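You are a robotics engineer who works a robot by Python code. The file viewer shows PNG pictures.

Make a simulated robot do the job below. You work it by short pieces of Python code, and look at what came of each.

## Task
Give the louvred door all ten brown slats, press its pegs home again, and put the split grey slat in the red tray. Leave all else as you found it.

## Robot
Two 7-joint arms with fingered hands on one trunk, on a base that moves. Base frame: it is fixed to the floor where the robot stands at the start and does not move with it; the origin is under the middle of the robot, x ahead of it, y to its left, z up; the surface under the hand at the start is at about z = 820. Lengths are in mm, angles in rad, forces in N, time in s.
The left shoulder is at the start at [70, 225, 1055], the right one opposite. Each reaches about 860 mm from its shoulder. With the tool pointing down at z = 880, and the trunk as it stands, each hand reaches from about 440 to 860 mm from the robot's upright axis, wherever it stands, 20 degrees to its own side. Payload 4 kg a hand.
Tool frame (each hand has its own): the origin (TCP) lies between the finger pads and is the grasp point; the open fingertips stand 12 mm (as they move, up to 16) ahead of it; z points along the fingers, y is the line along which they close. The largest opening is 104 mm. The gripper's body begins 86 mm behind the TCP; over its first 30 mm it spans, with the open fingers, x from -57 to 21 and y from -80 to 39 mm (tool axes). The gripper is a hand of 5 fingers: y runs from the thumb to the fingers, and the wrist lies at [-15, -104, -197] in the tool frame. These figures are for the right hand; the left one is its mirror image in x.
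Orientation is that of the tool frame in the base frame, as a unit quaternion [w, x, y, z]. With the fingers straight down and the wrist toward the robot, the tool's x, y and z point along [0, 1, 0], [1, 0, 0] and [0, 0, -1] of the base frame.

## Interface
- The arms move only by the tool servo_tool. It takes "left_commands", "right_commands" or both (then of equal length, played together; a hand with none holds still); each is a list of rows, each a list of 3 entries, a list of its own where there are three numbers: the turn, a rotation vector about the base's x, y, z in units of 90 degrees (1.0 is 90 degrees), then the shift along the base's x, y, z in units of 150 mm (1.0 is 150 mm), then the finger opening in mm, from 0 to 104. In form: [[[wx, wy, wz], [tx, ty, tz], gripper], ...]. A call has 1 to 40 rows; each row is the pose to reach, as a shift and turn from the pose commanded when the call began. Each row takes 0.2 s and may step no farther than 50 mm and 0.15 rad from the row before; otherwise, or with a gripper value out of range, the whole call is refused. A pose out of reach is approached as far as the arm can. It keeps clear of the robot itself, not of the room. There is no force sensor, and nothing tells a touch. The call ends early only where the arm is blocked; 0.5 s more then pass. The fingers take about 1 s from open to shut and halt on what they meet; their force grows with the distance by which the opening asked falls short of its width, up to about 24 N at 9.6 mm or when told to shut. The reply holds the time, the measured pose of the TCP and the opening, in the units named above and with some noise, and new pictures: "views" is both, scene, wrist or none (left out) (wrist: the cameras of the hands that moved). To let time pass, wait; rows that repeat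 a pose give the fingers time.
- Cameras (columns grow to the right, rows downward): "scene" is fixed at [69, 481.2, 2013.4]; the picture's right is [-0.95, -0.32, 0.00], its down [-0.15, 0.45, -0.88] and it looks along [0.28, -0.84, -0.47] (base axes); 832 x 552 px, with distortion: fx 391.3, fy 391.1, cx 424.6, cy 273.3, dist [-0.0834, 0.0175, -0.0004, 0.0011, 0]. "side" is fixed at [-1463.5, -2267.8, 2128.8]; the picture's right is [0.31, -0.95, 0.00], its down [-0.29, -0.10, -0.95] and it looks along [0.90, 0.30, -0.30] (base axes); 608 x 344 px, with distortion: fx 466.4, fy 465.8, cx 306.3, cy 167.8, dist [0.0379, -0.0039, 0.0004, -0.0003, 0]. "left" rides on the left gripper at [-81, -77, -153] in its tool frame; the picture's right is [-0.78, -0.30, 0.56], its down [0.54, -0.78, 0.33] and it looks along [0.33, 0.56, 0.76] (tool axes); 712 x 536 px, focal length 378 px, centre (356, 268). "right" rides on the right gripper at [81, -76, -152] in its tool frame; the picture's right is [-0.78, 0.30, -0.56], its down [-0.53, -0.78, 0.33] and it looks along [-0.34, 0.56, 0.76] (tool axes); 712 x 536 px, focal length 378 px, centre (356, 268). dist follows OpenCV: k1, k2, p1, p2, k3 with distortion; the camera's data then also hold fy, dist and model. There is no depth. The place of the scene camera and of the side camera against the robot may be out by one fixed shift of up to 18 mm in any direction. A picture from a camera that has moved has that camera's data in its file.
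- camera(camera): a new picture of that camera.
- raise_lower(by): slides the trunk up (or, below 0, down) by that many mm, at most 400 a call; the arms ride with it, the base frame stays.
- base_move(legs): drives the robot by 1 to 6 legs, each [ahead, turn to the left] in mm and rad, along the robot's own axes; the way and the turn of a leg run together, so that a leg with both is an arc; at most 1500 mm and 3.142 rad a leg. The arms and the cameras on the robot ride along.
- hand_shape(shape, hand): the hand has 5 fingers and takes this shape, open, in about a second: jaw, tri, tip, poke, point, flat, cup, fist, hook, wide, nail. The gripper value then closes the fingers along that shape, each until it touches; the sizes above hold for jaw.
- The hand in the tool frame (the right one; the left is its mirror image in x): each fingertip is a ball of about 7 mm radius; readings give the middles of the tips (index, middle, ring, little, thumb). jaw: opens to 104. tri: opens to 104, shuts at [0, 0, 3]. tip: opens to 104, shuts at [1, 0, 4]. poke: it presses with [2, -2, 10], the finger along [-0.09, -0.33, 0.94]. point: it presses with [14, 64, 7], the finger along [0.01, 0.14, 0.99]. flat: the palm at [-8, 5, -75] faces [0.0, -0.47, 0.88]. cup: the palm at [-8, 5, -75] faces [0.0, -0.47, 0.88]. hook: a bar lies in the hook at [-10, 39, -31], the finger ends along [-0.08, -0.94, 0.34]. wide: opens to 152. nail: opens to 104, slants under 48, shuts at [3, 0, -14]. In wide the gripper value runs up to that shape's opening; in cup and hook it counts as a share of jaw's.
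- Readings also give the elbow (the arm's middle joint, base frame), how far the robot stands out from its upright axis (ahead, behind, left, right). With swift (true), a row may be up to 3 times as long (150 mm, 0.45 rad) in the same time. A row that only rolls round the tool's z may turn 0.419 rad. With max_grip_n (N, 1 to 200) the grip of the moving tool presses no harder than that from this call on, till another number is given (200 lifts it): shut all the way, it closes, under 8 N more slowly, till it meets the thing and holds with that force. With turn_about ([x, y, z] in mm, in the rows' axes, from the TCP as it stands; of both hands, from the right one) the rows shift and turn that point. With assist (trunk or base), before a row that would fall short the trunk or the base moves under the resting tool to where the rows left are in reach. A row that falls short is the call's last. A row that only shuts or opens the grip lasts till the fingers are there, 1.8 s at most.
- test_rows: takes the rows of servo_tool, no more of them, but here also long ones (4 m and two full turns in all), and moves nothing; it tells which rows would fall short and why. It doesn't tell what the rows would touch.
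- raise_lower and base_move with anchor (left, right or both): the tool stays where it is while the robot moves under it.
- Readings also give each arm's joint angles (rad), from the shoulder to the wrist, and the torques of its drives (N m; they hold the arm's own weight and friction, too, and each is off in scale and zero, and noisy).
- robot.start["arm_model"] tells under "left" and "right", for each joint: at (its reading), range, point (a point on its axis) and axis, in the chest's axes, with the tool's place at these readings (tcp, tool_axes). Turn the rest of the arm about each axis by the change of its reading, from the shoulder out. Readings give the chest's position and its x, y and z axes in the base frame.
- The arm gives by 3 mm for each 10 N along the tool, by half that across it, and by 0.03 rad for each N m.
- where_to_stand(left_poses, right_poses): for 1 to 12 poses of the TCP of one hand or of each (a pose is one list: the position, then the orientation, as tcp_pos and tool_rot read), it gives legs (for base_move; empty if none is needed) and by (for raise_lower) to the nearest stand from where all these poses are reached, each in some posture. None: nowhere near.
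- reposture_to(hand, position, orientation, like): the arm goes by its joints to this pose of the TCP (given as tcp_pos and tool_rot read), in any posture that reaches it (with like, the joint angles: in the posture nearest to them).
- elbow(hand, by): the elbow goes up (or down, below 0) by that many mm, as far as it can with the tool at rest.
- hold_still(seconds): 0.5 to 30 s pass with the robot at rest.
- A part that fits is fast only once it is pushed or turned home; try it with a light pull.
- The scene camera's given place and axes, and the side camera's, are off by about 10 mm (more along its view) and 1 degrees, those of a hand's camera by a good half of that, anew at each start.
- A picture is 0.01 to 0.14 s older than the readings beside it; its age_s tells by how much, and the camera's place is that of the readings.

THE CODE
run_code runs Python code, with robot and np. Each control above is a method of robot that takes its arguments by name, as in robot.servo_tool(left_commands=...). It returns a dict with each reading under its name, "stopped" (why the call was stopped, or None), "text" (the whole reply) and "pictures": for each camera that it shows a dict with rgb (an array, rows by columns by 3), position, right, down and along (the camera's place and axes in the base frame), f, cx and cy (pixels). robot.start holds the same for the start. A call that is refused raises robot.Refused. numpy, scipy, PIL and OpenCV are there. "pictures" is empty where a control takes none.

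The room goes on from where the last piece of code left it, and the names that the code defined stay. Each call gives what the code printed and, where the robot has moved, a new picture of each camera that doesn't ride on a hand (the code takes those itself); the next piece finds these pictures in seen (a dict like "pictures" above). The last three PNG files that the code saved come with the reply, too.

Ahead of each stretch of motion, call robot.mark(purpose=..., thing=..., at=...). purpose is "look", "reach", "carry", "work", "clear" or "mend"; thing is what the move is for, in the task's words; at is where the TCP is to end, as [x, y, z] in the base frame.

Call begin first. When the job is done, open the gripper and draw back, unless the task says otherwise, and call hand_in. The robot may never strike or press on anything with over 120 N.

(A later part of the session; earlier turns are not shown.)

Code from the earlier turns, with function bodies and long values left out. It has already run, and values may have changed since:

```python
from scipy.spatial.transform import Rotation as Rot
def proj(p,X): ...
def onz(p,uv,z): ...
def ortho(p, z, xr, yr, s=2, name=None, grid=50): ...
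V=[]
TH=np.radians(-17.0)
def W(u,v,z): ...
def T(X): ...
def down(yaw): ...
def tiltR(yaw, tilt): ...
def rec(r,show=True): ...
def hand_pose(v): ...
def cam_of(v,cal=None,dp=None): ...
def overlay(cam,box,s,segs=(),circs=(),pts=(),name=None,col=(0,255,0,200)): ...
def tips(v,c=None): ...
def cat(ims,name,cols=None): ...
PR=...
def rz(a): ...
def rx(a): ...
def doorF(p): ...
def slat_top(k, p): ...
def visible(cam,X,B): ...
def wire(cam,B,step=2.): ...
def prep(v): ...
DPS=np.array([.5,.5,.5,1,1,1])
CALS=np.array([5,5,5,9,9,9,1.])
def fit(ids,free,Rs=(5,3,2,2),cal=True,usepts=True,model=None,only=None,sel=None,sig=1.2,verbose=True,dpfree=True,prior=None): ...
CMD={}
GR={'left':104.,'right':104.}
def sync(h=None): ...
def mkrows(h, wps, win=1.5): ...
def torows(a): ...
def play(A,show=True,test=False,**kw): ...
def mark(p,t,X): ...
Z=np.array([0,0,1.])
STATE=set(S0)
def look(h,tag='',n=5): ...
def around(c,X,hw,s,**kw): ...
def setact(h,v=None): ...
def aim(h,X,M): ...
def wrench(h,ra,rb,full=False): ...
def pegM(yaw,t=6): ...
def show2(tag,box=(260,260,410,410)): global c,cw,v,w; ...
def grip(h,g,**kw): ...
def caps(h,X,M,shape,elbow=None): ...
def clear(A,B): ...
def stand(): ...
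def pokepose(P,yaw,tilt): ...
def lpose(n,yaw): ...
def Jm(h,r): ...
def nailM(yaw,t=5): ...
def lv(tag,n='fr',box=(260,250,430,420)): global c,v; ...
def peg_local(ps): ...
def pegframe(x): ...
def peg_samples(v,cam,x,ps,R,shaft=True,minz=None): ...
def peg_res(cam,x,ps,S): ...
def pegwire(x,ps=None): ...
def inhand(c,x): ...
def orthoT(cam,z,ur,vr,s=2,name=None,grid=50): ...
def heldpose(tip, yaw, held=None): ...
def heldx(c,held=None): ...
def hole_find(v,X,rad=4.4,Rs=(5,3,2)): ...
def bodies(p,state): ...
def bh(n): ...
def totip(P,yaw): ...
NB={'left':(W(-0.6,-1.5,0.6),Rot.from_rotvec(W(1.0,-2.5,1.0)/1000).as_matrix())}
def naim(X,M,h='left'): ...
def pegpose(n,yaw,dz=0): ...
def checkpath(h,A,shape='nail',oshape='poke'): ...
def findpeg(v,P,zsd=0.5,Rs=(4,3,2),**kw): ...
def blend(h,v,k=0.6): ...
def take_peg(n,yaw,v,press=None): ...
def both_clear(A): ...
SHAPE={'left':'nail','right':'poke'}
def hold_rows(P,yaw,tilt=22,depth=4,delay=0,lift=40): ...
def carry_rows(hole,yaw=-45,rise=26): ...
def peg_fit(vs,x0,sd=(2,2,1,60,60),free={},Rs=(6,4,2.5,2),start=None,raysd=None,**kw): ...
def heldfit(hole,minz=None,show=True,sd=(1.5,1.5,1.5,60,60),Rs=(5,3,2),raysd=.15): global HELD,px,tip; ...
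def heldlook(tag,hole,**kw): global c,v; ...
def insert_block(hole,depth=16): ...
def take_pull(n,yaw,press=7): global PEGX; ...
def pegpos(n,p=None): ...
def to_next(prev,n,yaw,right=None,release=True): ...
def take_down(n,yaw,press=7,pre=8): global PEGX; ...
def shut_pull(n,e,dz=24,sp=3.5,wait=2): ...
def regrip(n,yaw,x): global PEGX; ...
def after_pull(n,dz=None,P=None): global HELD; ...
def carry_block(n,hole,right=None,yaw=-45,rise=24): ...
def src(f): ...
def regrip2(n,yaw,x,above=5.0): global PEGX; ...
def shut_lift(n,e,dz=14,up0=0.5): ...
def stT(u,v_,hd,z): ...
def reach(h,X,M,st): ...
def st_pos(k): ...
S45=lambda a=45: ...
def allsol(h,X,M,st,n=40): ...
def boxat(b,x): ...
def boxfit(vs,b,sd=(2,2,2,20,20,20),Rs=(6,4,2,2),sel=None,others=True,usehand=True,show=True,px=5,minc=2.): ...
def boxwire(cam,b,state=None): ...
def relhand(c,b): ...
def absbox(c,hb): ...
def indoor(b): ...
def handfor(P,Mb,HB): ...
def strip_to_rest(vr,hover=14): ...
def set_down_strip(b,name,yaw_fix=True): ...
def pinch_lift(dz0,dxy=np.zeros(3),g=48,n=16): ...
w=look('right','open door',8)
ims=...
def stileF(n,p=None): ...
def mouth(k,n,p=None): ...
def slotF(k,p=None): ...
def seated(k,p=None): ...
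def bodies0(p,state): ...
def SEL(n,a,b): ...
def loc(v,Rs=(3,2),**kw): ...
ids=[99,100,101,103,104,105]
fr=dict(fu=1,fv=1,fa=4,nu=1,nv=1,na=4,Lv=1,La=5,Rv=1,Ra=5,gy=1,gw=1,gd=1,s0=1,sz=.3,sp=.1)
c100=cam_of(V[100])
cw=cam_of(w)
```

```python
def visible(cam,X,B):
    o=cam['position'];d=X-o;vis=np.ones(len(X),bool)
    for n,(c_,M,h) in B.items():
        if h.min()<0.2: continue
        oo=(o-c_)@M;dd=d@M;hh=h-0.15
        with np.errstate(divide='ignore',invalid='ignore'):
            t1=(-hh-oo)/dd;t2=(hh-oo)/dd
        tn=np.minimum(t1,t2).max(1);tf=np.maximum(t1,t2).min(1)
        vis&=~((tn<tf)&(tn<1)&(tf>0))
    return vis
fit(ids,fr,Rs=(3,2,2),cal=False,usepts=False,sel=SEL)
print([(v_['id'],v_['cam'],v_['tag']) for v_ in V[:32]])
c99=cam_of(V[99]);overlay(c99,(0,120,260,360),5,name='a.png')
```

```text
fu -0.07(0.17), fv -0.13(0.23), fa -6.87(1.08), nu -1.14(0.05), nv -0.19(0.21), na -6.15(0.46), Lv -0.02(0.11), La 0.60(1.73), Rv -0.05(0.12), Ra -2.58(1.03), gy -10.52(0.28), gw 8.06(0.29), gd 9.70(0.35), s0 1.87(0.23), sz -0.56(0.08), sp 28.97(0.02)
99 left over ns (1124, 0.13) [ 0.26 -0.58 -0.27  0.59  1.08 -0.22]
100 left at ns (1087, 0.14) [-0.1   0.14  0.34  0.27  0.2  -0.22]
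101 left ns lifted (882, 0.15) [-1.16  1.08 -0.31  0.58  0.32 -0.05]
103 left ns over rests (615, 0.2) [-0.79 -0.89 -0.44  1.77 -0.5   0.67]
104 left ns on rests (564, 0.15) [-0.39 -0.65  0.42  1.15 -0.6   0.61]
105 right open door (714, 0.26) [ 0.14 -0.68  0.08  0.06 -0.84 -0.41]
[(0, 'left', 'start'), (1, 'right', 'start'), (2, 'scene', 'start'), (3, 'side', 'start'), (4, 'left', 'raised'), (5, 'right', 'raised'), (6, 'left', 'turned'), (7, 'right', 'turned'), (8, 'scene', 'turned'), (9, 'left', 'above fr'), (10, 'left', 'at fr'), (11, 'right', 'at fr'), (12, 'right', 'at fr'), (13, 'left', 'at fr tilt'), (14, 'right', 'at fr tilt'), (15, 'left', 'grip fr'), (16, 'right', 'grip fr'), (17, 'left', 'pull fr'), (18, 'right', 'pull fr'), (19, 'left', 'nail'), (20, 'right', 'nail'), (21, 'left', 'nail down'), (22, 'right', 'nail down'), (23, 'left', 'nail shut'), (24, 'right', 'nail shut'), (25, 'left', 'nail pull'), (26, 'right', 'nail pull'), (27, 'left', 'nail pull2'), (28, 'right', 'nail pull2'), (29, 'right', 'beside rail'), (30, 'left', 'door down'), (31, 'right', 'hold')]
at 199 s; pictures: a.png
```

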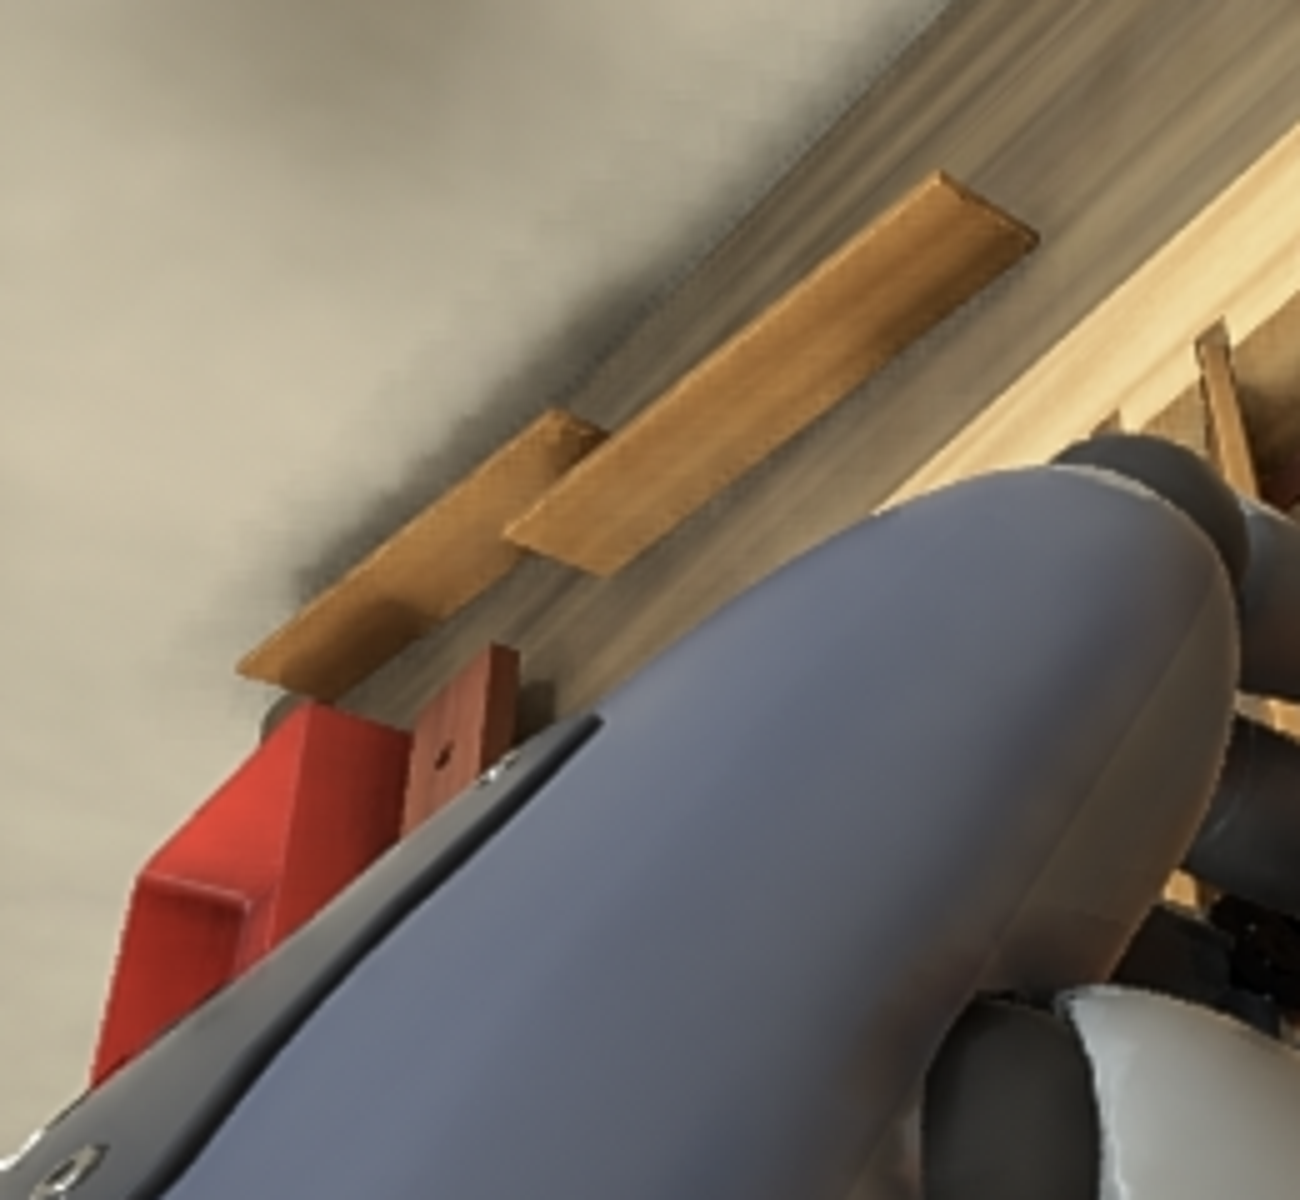

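```python
SH=np.array([99.,2.5,14.45])
def standing(p0,p1):
    p0,p1=np.array(p0,float),np.array(p1,float);d=p1-p0;return (W(*(p0+p1)/2,PR['tz']+14.45),rz(TH+np.arctan2(d[1],d[0])),SH.copy())
px=lambda x,y:np.array([x/5,120+y/5])
print([T(onz(c99,px(*q),849.3)) for q in[(942,172),(503,533),(555,410),(235,668)]])
vs=[V[i] for i in(99,100,101)]
SA=boxfit(vs,standing((829.5,145),(862.6,340.6)),sd=(3,3,.1,1,1,20,1,.01,.01),Rs=(4,3,2,2));print(T(SA[0]),T(SA[1][:,0]),SA[2])
a_,b_=[T(onz(c99,px(*q),849.3))[:2] for q in[(555,410),(235,668)]]
SB=boxfit(vs,standing(a_+[2.5,0],b_+[2.5,0]),sd=(4,4,.1,1,1,30,1,.01,.01),Rs=(4,3,2,2));print(T(SB[0]),T(SB[1][:,0]),SB[2])
def sees(P,ids=None):
    o=[]
    for v_ in V:
        if v_['cam'] in('left','right'):
            cam=cam_of(v_);q=proj(cam,P)
            if 20<q[0]<690 and 20<q[1]<515:
                prep(v_);o.append((v_['id'],v_['cam'][0],int(np.linalg.norm(P-cam['position'])),q.astype(int).tolist(),bool(v_['hand'][int(q[1]),int(q[0])])))
    return o
print('C',sees(W(650,-525,835)));print('tray',sees(W(735,490,850)))
overlay(c99,(0,120,260,360),4,boxwire(c99,SA)+boxwire(c99,SB),name='a.png')
```

```text
[array([826.75, 144.03, 849.3 ]), array([860.49, 340.99, 849.3 ]), array([892.42, 317.7 , 849.3 ]), array([934.37, 514.  , 849.3 ])]
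boxfit [-2.27  2.49 -0.01  0.01 -0.21 -2.49  1.05 -0.    0.  ] sd [0.58 0.29 0.1  1.   0.98 4.   0.57 0.01 0.01] [71, 74, 70] med 0.17 in 0.80
[843.22 240.97 834.89] [0.17 0.99 0.  ] [100.05   2.5   14.45]
boxfit [-0.48  2.86 -0.01  0.03  0.08  2.19 -0.28 -0.    0.  ] sd [1.02 0.43 0.1  1.   0.98 5.88 0.82 0.01 0.01] [46, 46, 44] med 0.22 in 0.67
[913.   415.98 834.89] [ 0.21  0.98 -0.  ] [98.72  2.5  14.45]
C [(1, 'r', 579, [492, 432], False), (5, 'r', 681, [417, 432], False), (7, 'r', 666, [315, 212], False), (11, 'r', 668, [315, 212], False), (12, 'r', 668, [315, 212], False), (14, 'r', 668, [315, 212], False), (16, 'r', 667, [315, 212], False), (18, 'r', 668, [315, 212], False), (20, 'r', 667, [315, 212], False), (22, 'r', 668, [315, 212], False), (24, 'r', 668, [315, 212], False), (26, 'r', 667, [315, 211], False), (28, 'r', 665, [315, 211], False), (44, 'l', 533, [254, 124], False), (45, 'l', 525, [240, 114], False), (46, 'l', 531, [251, 126], False)]
tray [(0, 'l', 594, [235, 315], False), (4, 'l', 693, [301, 335], False), (29, 'r', 985, [296, 108], False), (31, 'r', 845, [322, 67], False), (33, 'r', 846, [322, 69], False), (35, 'r', 846, [321, 69], False), (40, 'r', 841, [318, 70], False), (41, 'l', 361, [221, 308], True), (42, 'l', 349, [202, 299], True), (43, 'l', 342, [186, 294], True), (47, 'l', 387, [190, 295], True), (49, 'l', 385, [187, 289], True), (50, 'l', 379, [170, 283], True), (57, 'l', 410, [137, 275], True), (59, 'l', 402, [107, 296], True), (60, 'l', 398, [91, 294], True), (61, 'l', 398, [91, 295], True), (68, 'l', 349, [224, 259], True), (69, 'l', 347, [217, 255], True), (70, 'l', 337, [198, 244], True), (73, 'r', 648, [354, 108], True), (77, 'l', 384, [202, 254], True), (78, 'l', 381, [193, 247], True), (79, 'l', 375, [174, 239], True), (85, 'r',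 791, [338, 74], False), (86, 'l', 420, [181, 246], True), (87, 'l', 419, [181, 242], True), (88, 'l', 410, [165, 236], True), (90, 'r', 985, [390, 135], False), (92, 'r', 985, [390, 135], False), (94, 'r', 985, [390, 135], False), (98, 'r', 985, [390, 135], False), (99, 'l', 698, [33, 352], True), (101, 'l', 698, [35, 351], True), (102, 'r', 985, [390, 135], False), (105, 'r', 985, [390, 135], False)]
at 199 s; pictures: a.png
```

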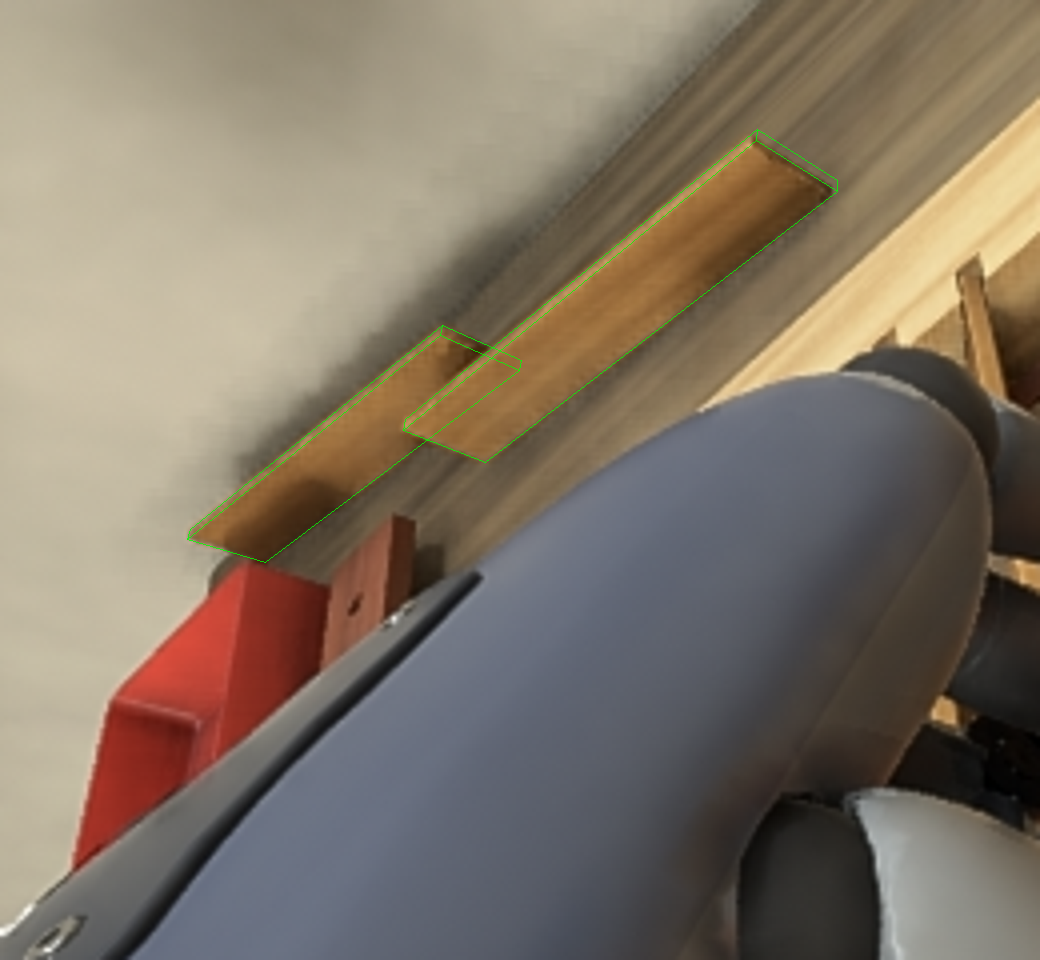

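```python
c0=cam_of(V[0]);c4=cam_of(V[4]);c7=cam_of(V[7]);c45=cam_of(V[45]);c1=cam_of(V[1])
ims=[orthoT(cam,z,(560,1000),(360,600),1.8) for cam,z in((c0,860),(c4,860),(cam_of(V[97]),860),(cam_of(V[99]),820.4))]
cat(ims,'a.png')
ims=[orthoT(cam,849.3,(520,800),(-600,-450),2.6) for cam in(c1,cam_of(V[5]),c7,c45)]
cat(ims,'b.png')
```

```text
at 199 s; pictures: a.png, b.png
```

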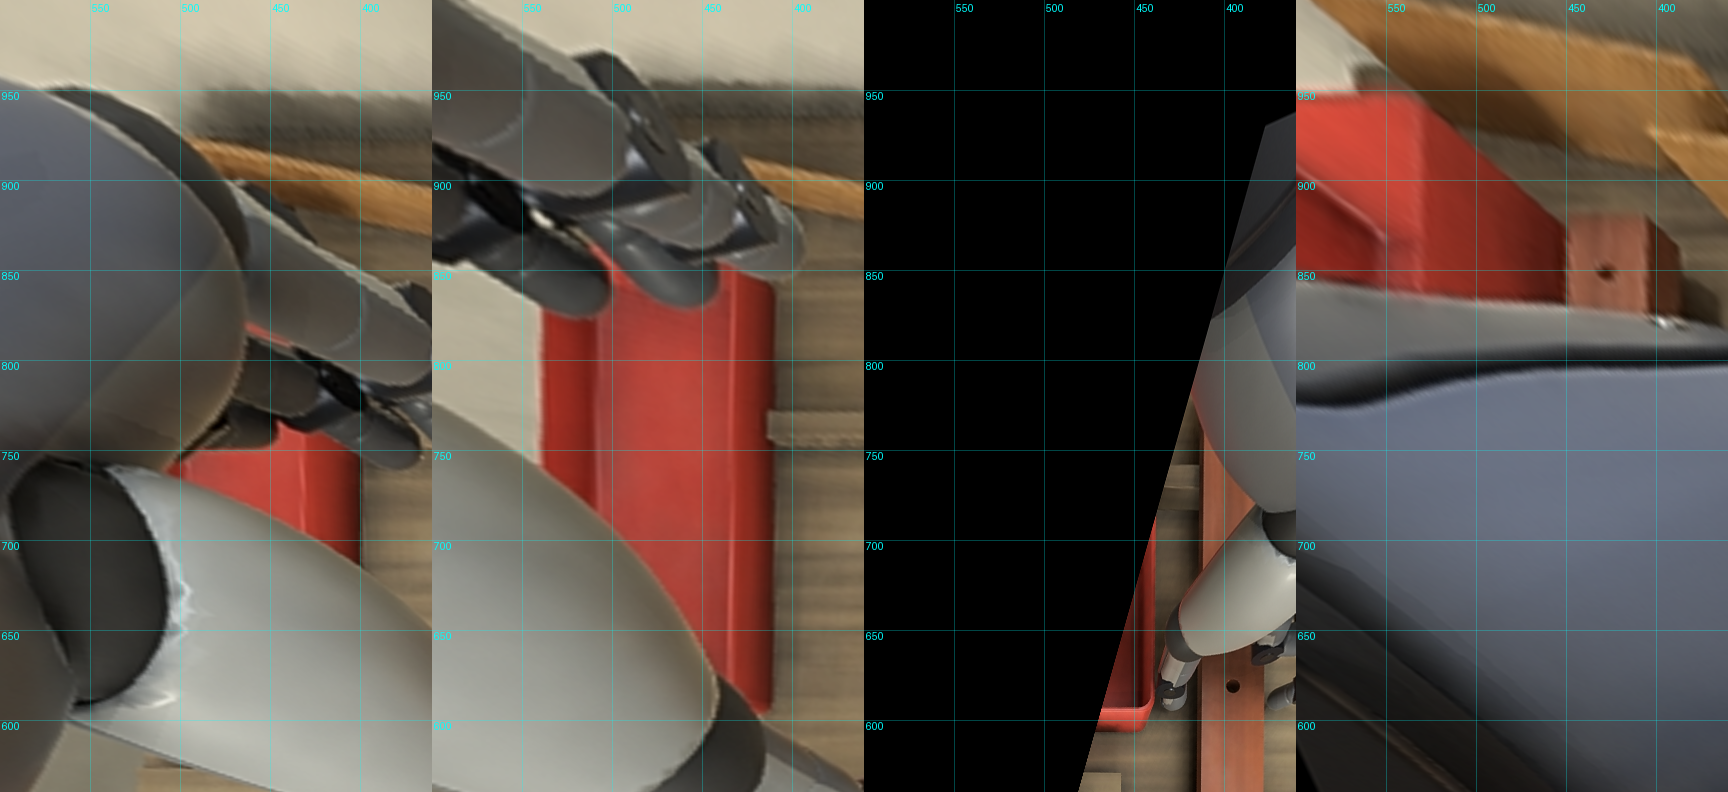

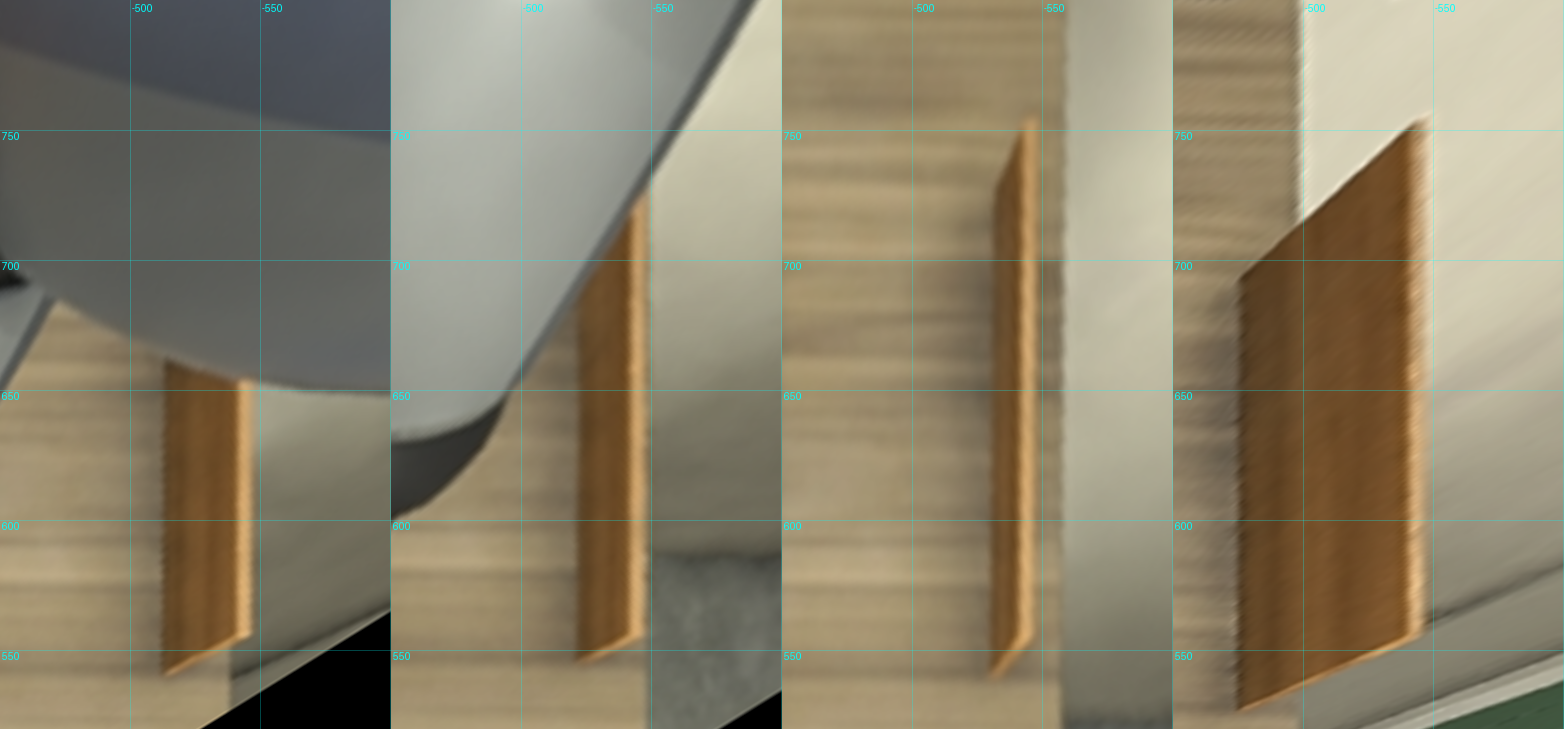

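```python
SC=boxfit([V[i] for i in(1,5,7,45)],standing((555.5,-544),(754.5,-545.5)),sd=(3,3,.1,1,1,20,1,.01,.01),Rs=(4,3,2,2));print(T(SC[0]),T(SC[1][:,0]),SC[2])
def pitchM(M,deg): return Rot.from_rotvec(W(0,-1,0)*np.radians(deg)).as_matrix()@M   # wrist leans toward the robot
print(T(pitchM(down(-90),35)[:,2]))
def yawof(b): return np.degrees(np.arctan2(*T(b[1][:,0])[1::-1]))
TASK=[('grey R','right',st_pos(8),tiltR(90,18)),('grey R out','right',st_pos(8)+S45()*45,tiltR(90,42)),('HO R','right',W(600,-20,940),down(90)),('HO L','left',W(545,-20,935),pitchM(down(-90),35)),
 ('HO R2','right',W(660,20,950),down(90)),('HO L2','left',W(605,20,945),pitchM(down(-90),35)),
 ('tray L','left',W(680,486,842),pitchM(down(-90),35)),('A','left',SA[0]+Z*13,down(yawof(SA)-90)),('B','left',SB[0]+Z*13,down(yawof(SB)-90)),('C','right',SC[0]+Z*13,down(-90)),
 ('in1 L','left',st_pos(1)+S45()*22,tiltR(-90,39)),('in4 L','left',st_pos(4)+S45()*22,tiltR(-90,39)),('in8 R f','right',st_pos(8)+S45()*22,tiltR(-90,39)),('in8 L f','left',st_pos(8)+S45()*22,tiltR(-90,39))]
STS=[(138,-33,-22,1205),(140,-25,-13,1205),(140,0,-15,1205),(140,0,-20,1205),(130,-25,-17,1205),(140,-25,-13,1150),(120,-20,-20,1150)]
print(' '*14,STS)
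for n,h,X,M in TASK:
    print('%-14s'%n,' '.join('%7.2f'%reach(h,X,M,stT(*s))[0] for s in STS))
```

```text
boxfit [-0.28  0.33 -0.08 -0.04 -0.03 -0.04 -0.16  0.   -0.  ] sd [0.54 0.2  0.09 1.   0.97 3.35 0.53 0.01 0.01] [44, 51, 54, 85] med 0.23 in 0.89
[ 654.73 -544.42  834.81] [ 1.   -0.01  0.  ] [98.84  2.5  14.45]
[ 0.57 -0.   -0.82]
               [(138, -33, -22, 1205), (140, -25, -13, 1205), (140, 0, -15, 1205), (140, 0, -20, 1205), (130, -25, -17, 1205), (140, -25, -13, 1150), (120, -20, -20, 1150)]
grey R            0.62    0.86    0.86    0.73    0.74    0.87    0.71
grey R out        0.65    0.75    0.73    0.73    0.75    0.74    0.70
HO R              0.40    0.64    0.66    0.54    0.53    0.65    0.45
HO L             -2.17   -0.32   -0.11   -1.12   -0.68   -1.26   -1.69
HO R2             0.16    0.43    0.44    0.31    0.30    0.44    0.20
HO L2            -0.02    0.10    0.10    0.04    0.09    0.06    0.04
tray L            0.85    0.84    0.92    0.83    0.93    0.57    0.72
A                 1.03    1.13    1.08    1.01    1.12    1.06    1.05
B                 0.50    0.25    0.55    0.67    0.23    0.50    0.48
C                 0.40    0.38    0.43    0.45    0.40    0.30    0.36
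in1 L             0.38    0.51    0.51    0.44    0.49    0.46    0.43
in4 L             0.50    0.52    0.52    0.52    0.52    0.47    0.46
in8 R f           0.32    0.32    0.34    0.34    0.33    0.27    0.32
in8 L f           0.52    0.52    0.52    0.52    0.52    0.47    0.47
at 199 s; pictures: none, as the robot has not moved
```

```python
st=stT(140,-10,-16,1205)
for u_,v_,z_,th,pl in [(620,60,930,0,30),(620,100,930,15,30),(660,60,930,15,30),(660,100,930,20,30),(660,100,930,20,20),(690,60,930,20,25),(640,120,920,25,25)]:
    bR=reach('right',W(u_,v_,z_),tiltR(90,th),st);ML=Rot.from_rotvec(W(1,0,0)*np.radians(th)).as_matrix()@pitchM(down(-90),pl)
    bL=reach('left',W(u_-58,v_,z_-4),ML,st)
    print(u_,v_,z_,th,pl,'R %.2f L %.2f'%(bR[0],bL[0]),bL[2],'clear %.1f'%clear(caps('left',W(u_-58,v_,z_-4),ML,'jaw',bL[5]),caps('right',W(u_,v_,z_),tiltR(90,th),'jaw',bR[5]))[0])
for p in(20,30): print(reach('left',W(680,486,842),pitchM(down(-90),p),st)[0])
```

```text
620 60 930 0 30 R 0.36 L -0.27 [ 1.28  1.33 -1.74  2.51  0.58 -0.72  0.07] clear -2.0
620 100 930 15 30 R 0.38 L -0.64 [ 1.81  1.23 -2.22  2.51  0.75 -0.89  0.03] clear -2.0
660 60 930 15 30 R 0.39 L 0.11 [ 1.16  1.12 -1.45  2.4   0.82 -1.11 -0.14] clear -2.0
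660 100 930 20 30 R 0.31 L 0.09 [ 1.16  1.21 -1.45  2.42  0.87 -1.14 -0.24] clear -2.1
660 100 930 20 20 R 0.31 L 0.19 [ 1.22  1.18 -1.43  2.32  1.11 -1.18 -0.27] clear -8.3
690 60 930 20 25 R 0.32 L 0.27 [ 1.26  1.04 -1.47  2.24  1.01 -1.19 -0.23] clear -5.0
640 120 920 25 25 R 0.32 L 0.08 [ 1.16  1.21 -1.45  2.43  0.93 -1.25 -0.23] clear -5.0
0.5124420110044534
0.6073161237761451
at 199 s; pictures: none, as the robot has not moved
```

```python
def rotu(deg): return Rot.from_rotvec(W(1,0,0)*np.radians(deg)).as_matrix()
MHL=rotu(15)@pitchM(down(-90),30)
LEG=(116.,np.radians(-4.2))
s0=stand();hd=s0[2];d=LEG[0]*np.array([np.cos(hd+LEG[1]/2),np.sin(hd+LEG[1]/2),0]);o0=np.array([s0[0],s0[1],0]);print('new stand',T(o0+d),np.degrees(hd+LEG[1]-TH))
def premove(X,M): return o0+rz(-LEG[1])@(X-o0-d),rz(-LEG[1])@M
Xw=W(610,170,950);X,M=premove(Xw,MHL);print(T(X))
mark('clear','near red strip',X);X0=CMD['left'][0]
A={'left':mkrows('left',[(np.r_[X0[:2],875],None,56,20),(X0*0.7+X*0.3+Z*45,None,56),(X,M,56)],2)}
r=play(A,test=True)
if 'every row' in r['text']:
    play(A)
    mark('reach','split grey slat',st_pos(8))
    for h in('left','right'):
        r=rec(robot.hand_shape(shape='tri',hand=h),False);GR[h]=104.;SHAPE[h]='tri';print(r[h+'_fingertips'])
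    r=rec(robot.base_move(legs=[[LEG[0],LEG[1]]]));print(r['text'][:600]);sync();print(T(np.r_[stand()[:2],0]),np.degrees(stand()[2]-TH),stand()[3])
    v=look('left','after base');w=look('right','after base');c=cam_of(v);cw=cam_of(w)
    cat([overlay(c,(0,0,712,536),1.3,wire(c,bodies(PR,STATE))),overlay(cw,(0,0,712,536),1.3,wire(cw,bodies(PR,STATE)))],'l.png')
```

```text
new stand [142.58 -28.43   0.  ] -17.041532566107705
[482.13 233.61 950.  ]
10 rows: every row is in reach
left fingertips at the last pose, as now bent (base frame): [[523.0, 50.0, 938.0], [511.0, 77.0, 996.0], [520.0, 74.0, 1012.0], [527.0, 72.0, 1022.0], [538.0, 116.0, 957.0]]
t 201.0 left n=10 at [482.14 230.96 950.9 ] err [ 0.01 -2.65  0.9 ] rot [-1.84 -4.64  3.67] gap 55.5 q [ 0.84  1.67 -1.1   2.44  1.16 -0.79 -0.58]
[[-8.2, 57.2, 2.8], [8.5, 52.0, 5.1], [25.2, -7.5, -54.9], [37.1, -9.3, -62.0], [0.2, -58.9, 1.8]]
[[7.8, 56.4, 3.6], [-9.2, 50.4, 4.5], [-25.5, -6.1, -56.1], [-37.0, -7.8, -61.7], [0.5, -56.4, 2.6]]
t 204.7 stopped None
  left T=[610.34 168.72 949.6 ] z=[0.498, 0.227, -0.837] y=[0.008, -0.966, -0.257] gap 97.2
  right T=[ 653.51 -367.18  947.2 ] z=[0.029, 0.376, -0.926] y=[0.151, 0.914, 0.376] gap 100.9
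time: 204.7
left_tcp_pos: [633.0, -17.1, 949.6]
left_tool_rot: [-0.087, 0.943, -0.171, 0.272]
left_finger_gap: 97.2
left_shape: tri
left_fingertips: [[-8.2, 57.2, 2.8], [8.2, 58.8, 4.0], [25.2, -7.5, -54.9], [37.1, -9.3, -62.0], [0.2, -58.9, 1.8]]
left_joint angles: [0.845, 1.667, -1.103, 2.435, 1.168, -0.789, -0.585]
left_joint torques: [4.29, 10.13, 5.49, -1.14, -0.23, 0.25, -0.02]
left_elbow: [490.9, 354.5, 1217.8]
right_tcp_pos: [517.6, -542.2, 947.2]
right_tool_rot: [0.028, 0.221, 0.956, 0.19]
right_finger_gap: 100.9
right_shape: tri
right_fingertips: [[8.5, 57.4, 3.1], [-9.2, 59.6, 3.9],
[144.28 -28.98   0.  ] -16.848979279127274 1202.8
at 206 s; pictures: scene, side, l.png
```

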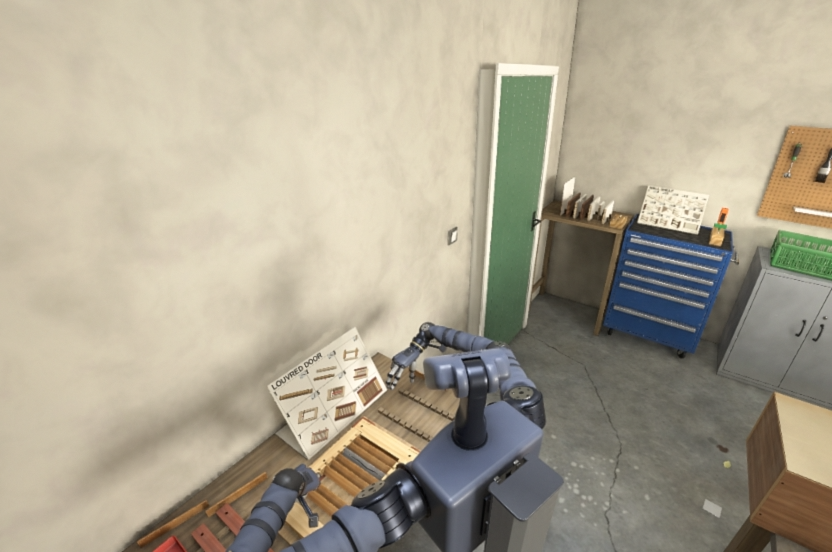

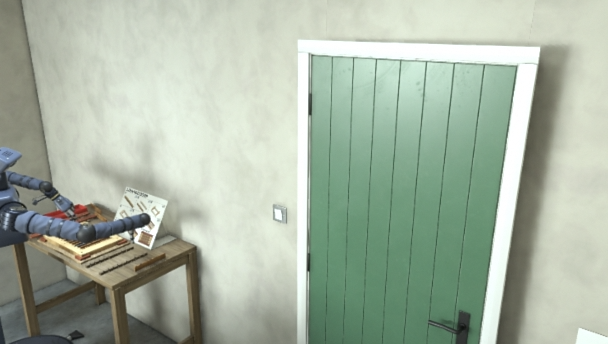

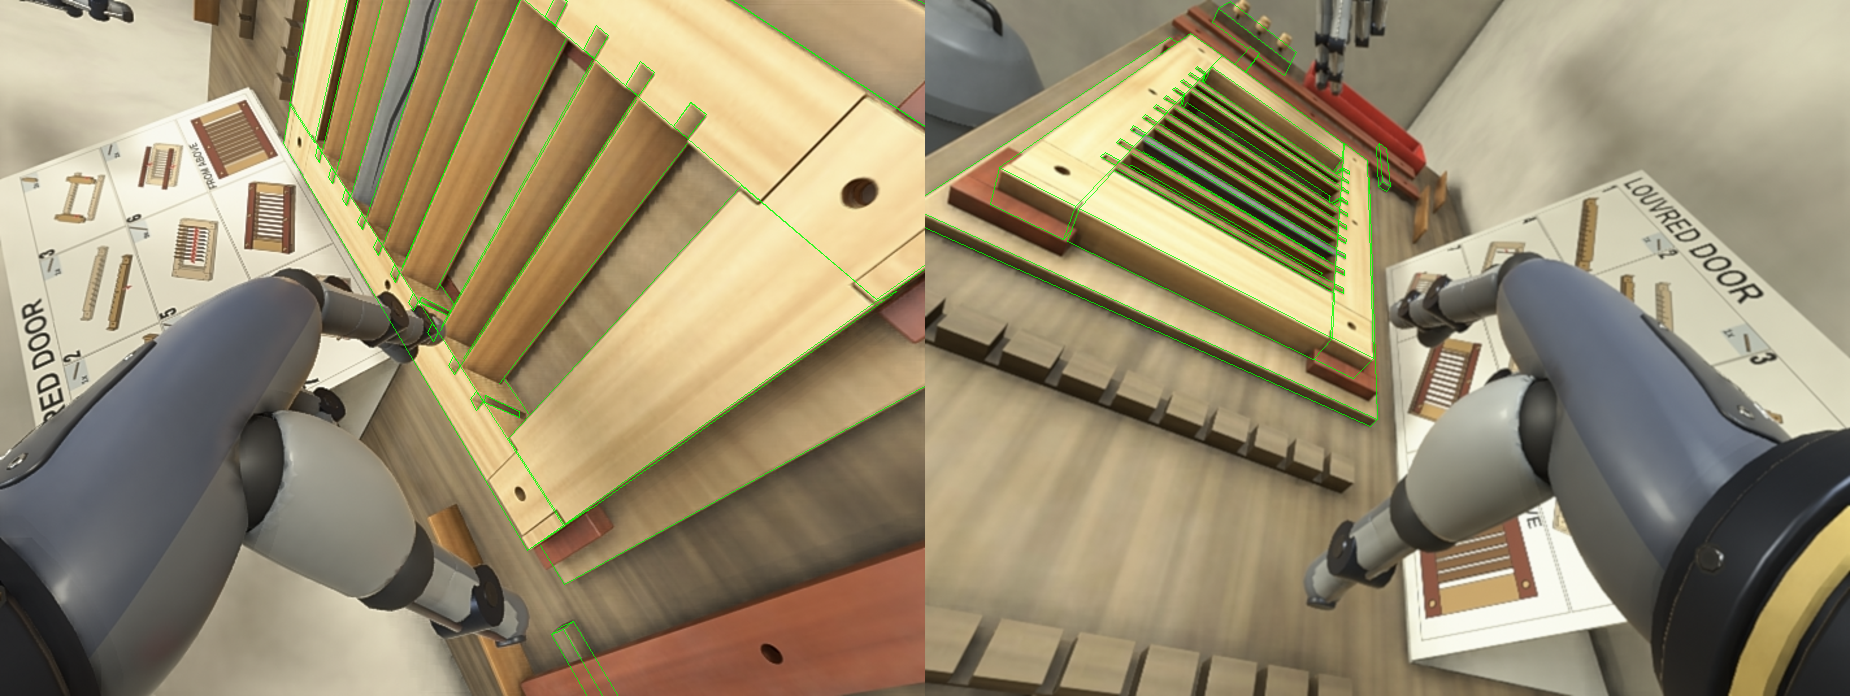

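```python
c=loc(v);cw=loc(w)
ids=[99,100,103,104,105,v['id'],w['id']]
fr2=dict(fr,ga=1,sa=.5,st=.2,sw=.3)
fit(ids,fr2,Rs=(3,2,2),cal=False,usepts=False,sel=SEL);c=cam_of(v)
overlay(c,(380,0,712,240),4.5,wire(c,bodies(PR,STATE)),name='a.png');overlay(c,(380,0,712,240),4.5,name='b.png')
```

```text
106 left after base (797, 0.31) [-0.89 -0.3   0.76 -0.84 -1.13  0.13]

107 right after base (857, 0.23) [-0.41  0.64  0.8   0.24 -0.21  0.5 ]
fu -0.11(0.15), fv -0.19(0.17), fa -6.68(0.99), nu -1.09(0.06), nv -0.24(0.15), na -6.57(0.50), Lv -0.15(0.08), La -0.51(1.18), Rv -0.34(0.13), Ra -2.50(1.16), gy -10.65(0.20), gw 8.07(0.23), gd 9.86(0.25), s0 1.65(0.16), sz -0.42(0.07), sp 28.97(0.02), ga 45.18(0.72), sa 43.97(0.17), st 5.13(0.06), sw 29.32(0.08)
99 left over ns (1121, 0.14) [ 0.17 -0.84 -0.26  0.47  1.11 -0.28]
100 left at ns (1097, 0.14) [-0.18 -0.12  0.35  0.22  0.26 -0.31]
103 left ns over rests (615, 0.16) [-0.82 -0.9  -0.4   1.43 -0.49  0.38]
104 left ns on rests (561, 0.11) [-0.41 -0.65  0.47  0.87 -0.54  0.25]
105 right open door (713, 0.23) [ 0.13 -0.69  0.02  0.03 -0.8  -0.49]
106 left after base (799, 0.22) [-0.85 -0.42  1.02 -0.51 -0.73 -0.16]
107 right after base (857, 0.22) [-0.42  0.63  0.76  0.23 -0.17  0.45]
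at 206 s; pictures: a.png, b.png
```

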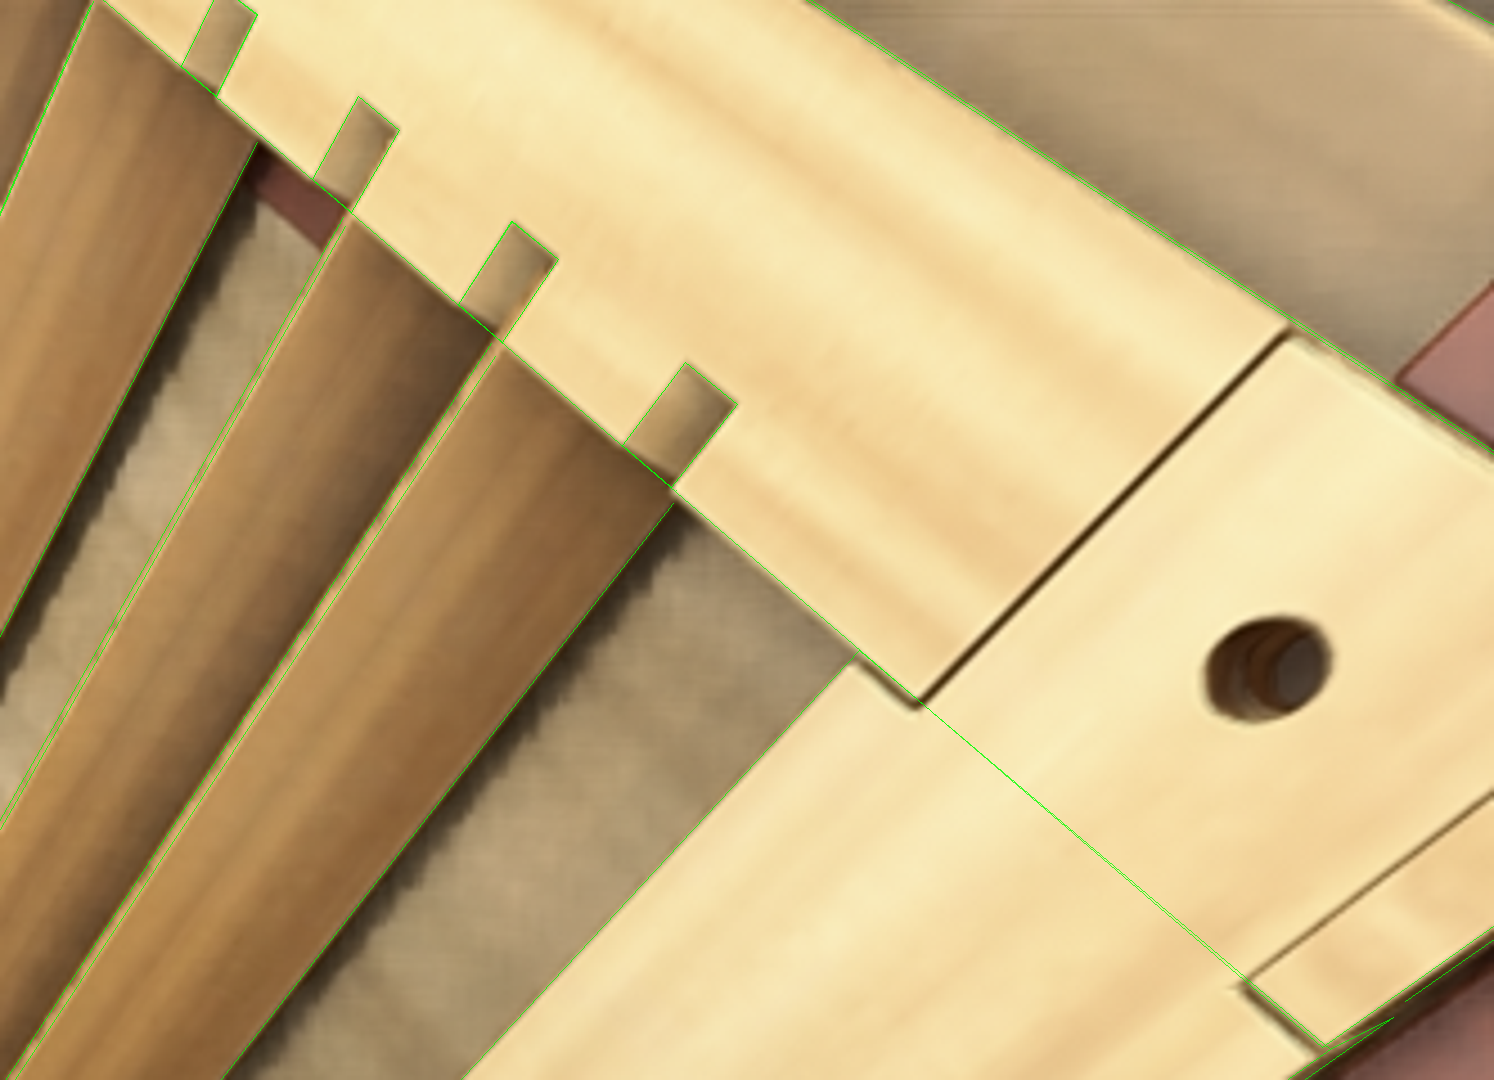

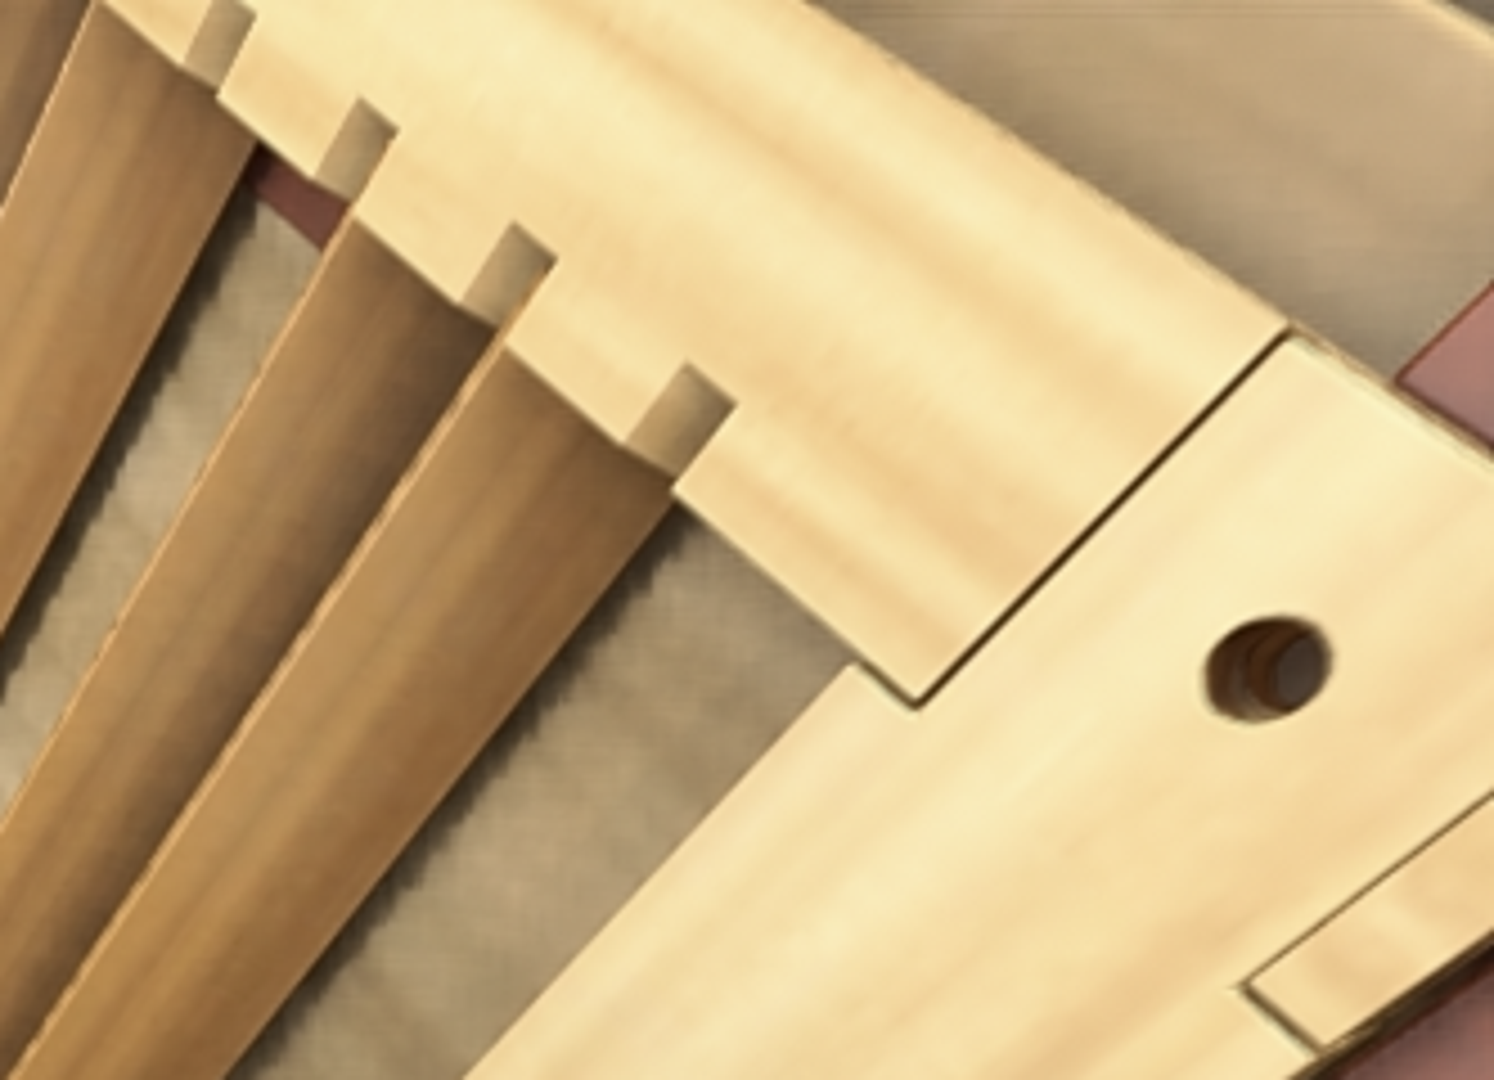

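```python
def slatF(k):
    c_,M,h=seated(k);return c_+M[:,2]*h[2]-M[:,1]*h[1],M   # origin: top edge of the underside; axes x, n, s
def sn(X,k=8): o,M=slatF(k);return (np.array(X)-o)@M
def handM(k,yaw,th):
    o,R=slotF(k);Rr=R@rz(-TH);return Rr@tiltR(yaw,th)
def thumb_pose(k,x,n,s,th,g):
    o,M=slatF(k);Mh=handM(k,90,th);return o+M@np.array([x,n,s])-Mh@np.array([0,-(g+15.5)/2,3.]),Mh
X,M=naim(*thumb_pose(8,8,-7.85,33,20,9),'right');print(NB['right'],T(X))
X0=CMD['right'][0];S_=slatF(8)[1][:,2]
A={'right':mkrows('right',[(X+S_*32,M,14),(X+S_*8,None,9,20),(X,None,9,8)],2)}
print(both_clear(A));r=play(A,test=True)
if 'every row' in r['text']:
    play(A);w=look('right','over grey',8);cw=loc(w);v=look('left','see right over grey');c=loc(v)
    print([sn(t[0]) for t in tips(w)],w['r']['right_fingertips'])
    overlay(cw,(0,0,712,536),1.6,[],tips(w),name='a.png');overlay(cw,(230,220,470,460),5,[],[],name='b.png')
```

```text
(array([0., 0., 0.]), array([[1., 0., 0.],
       [0., 1., 0.],
       [0., 0., 1.]])) [593.88 -98.87 880.64]
162.8
11 rows: every row is in reach
right fingertips at the last pose, as now bent (base frame): [[545.0, -211.0, 900.0], [563.0, -215.0, 899.0], [554.0, -298.0, 933.0], [564.0, -305.0, 938.0], [521.0, -319.0, 861.0]]
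t 210.9 right n=11 at [591.76 -96.82 882.2 ] err [-2.12  2.05  1.56] rot [-1.08 -2.66 -2.8 ] gap 11.2 q [ 1.17  0.45 -1.51  1.52  2.12 -0.84 -1.2 ]

108 right over grey (1088, 0.17) [-0.7  -0.47  0.3  -0.59 -1.    1.05]

109 left see right over grey (795, 0.24) [-1.21 -0.74  0.55  0.04 -0.52  0.16]
[array([-3.36, 15.43, 25.31]), array([13.85, 15.36, 24.91]), array([29.  , 23.17, 86.35]), array([40.76, 24.05, 92.49]), array([ 4.44, -2.57, 33.07])] [[8.5, 10.1, 2.5], [-8.7, 10.2, 3.0], [-24.2, -7.7, -56.2], [-36.0, -9.4, -62.1], [0.7, -9.5, 2.8]]
at 214 s; pictures: scene, side, a.png, b.png
```

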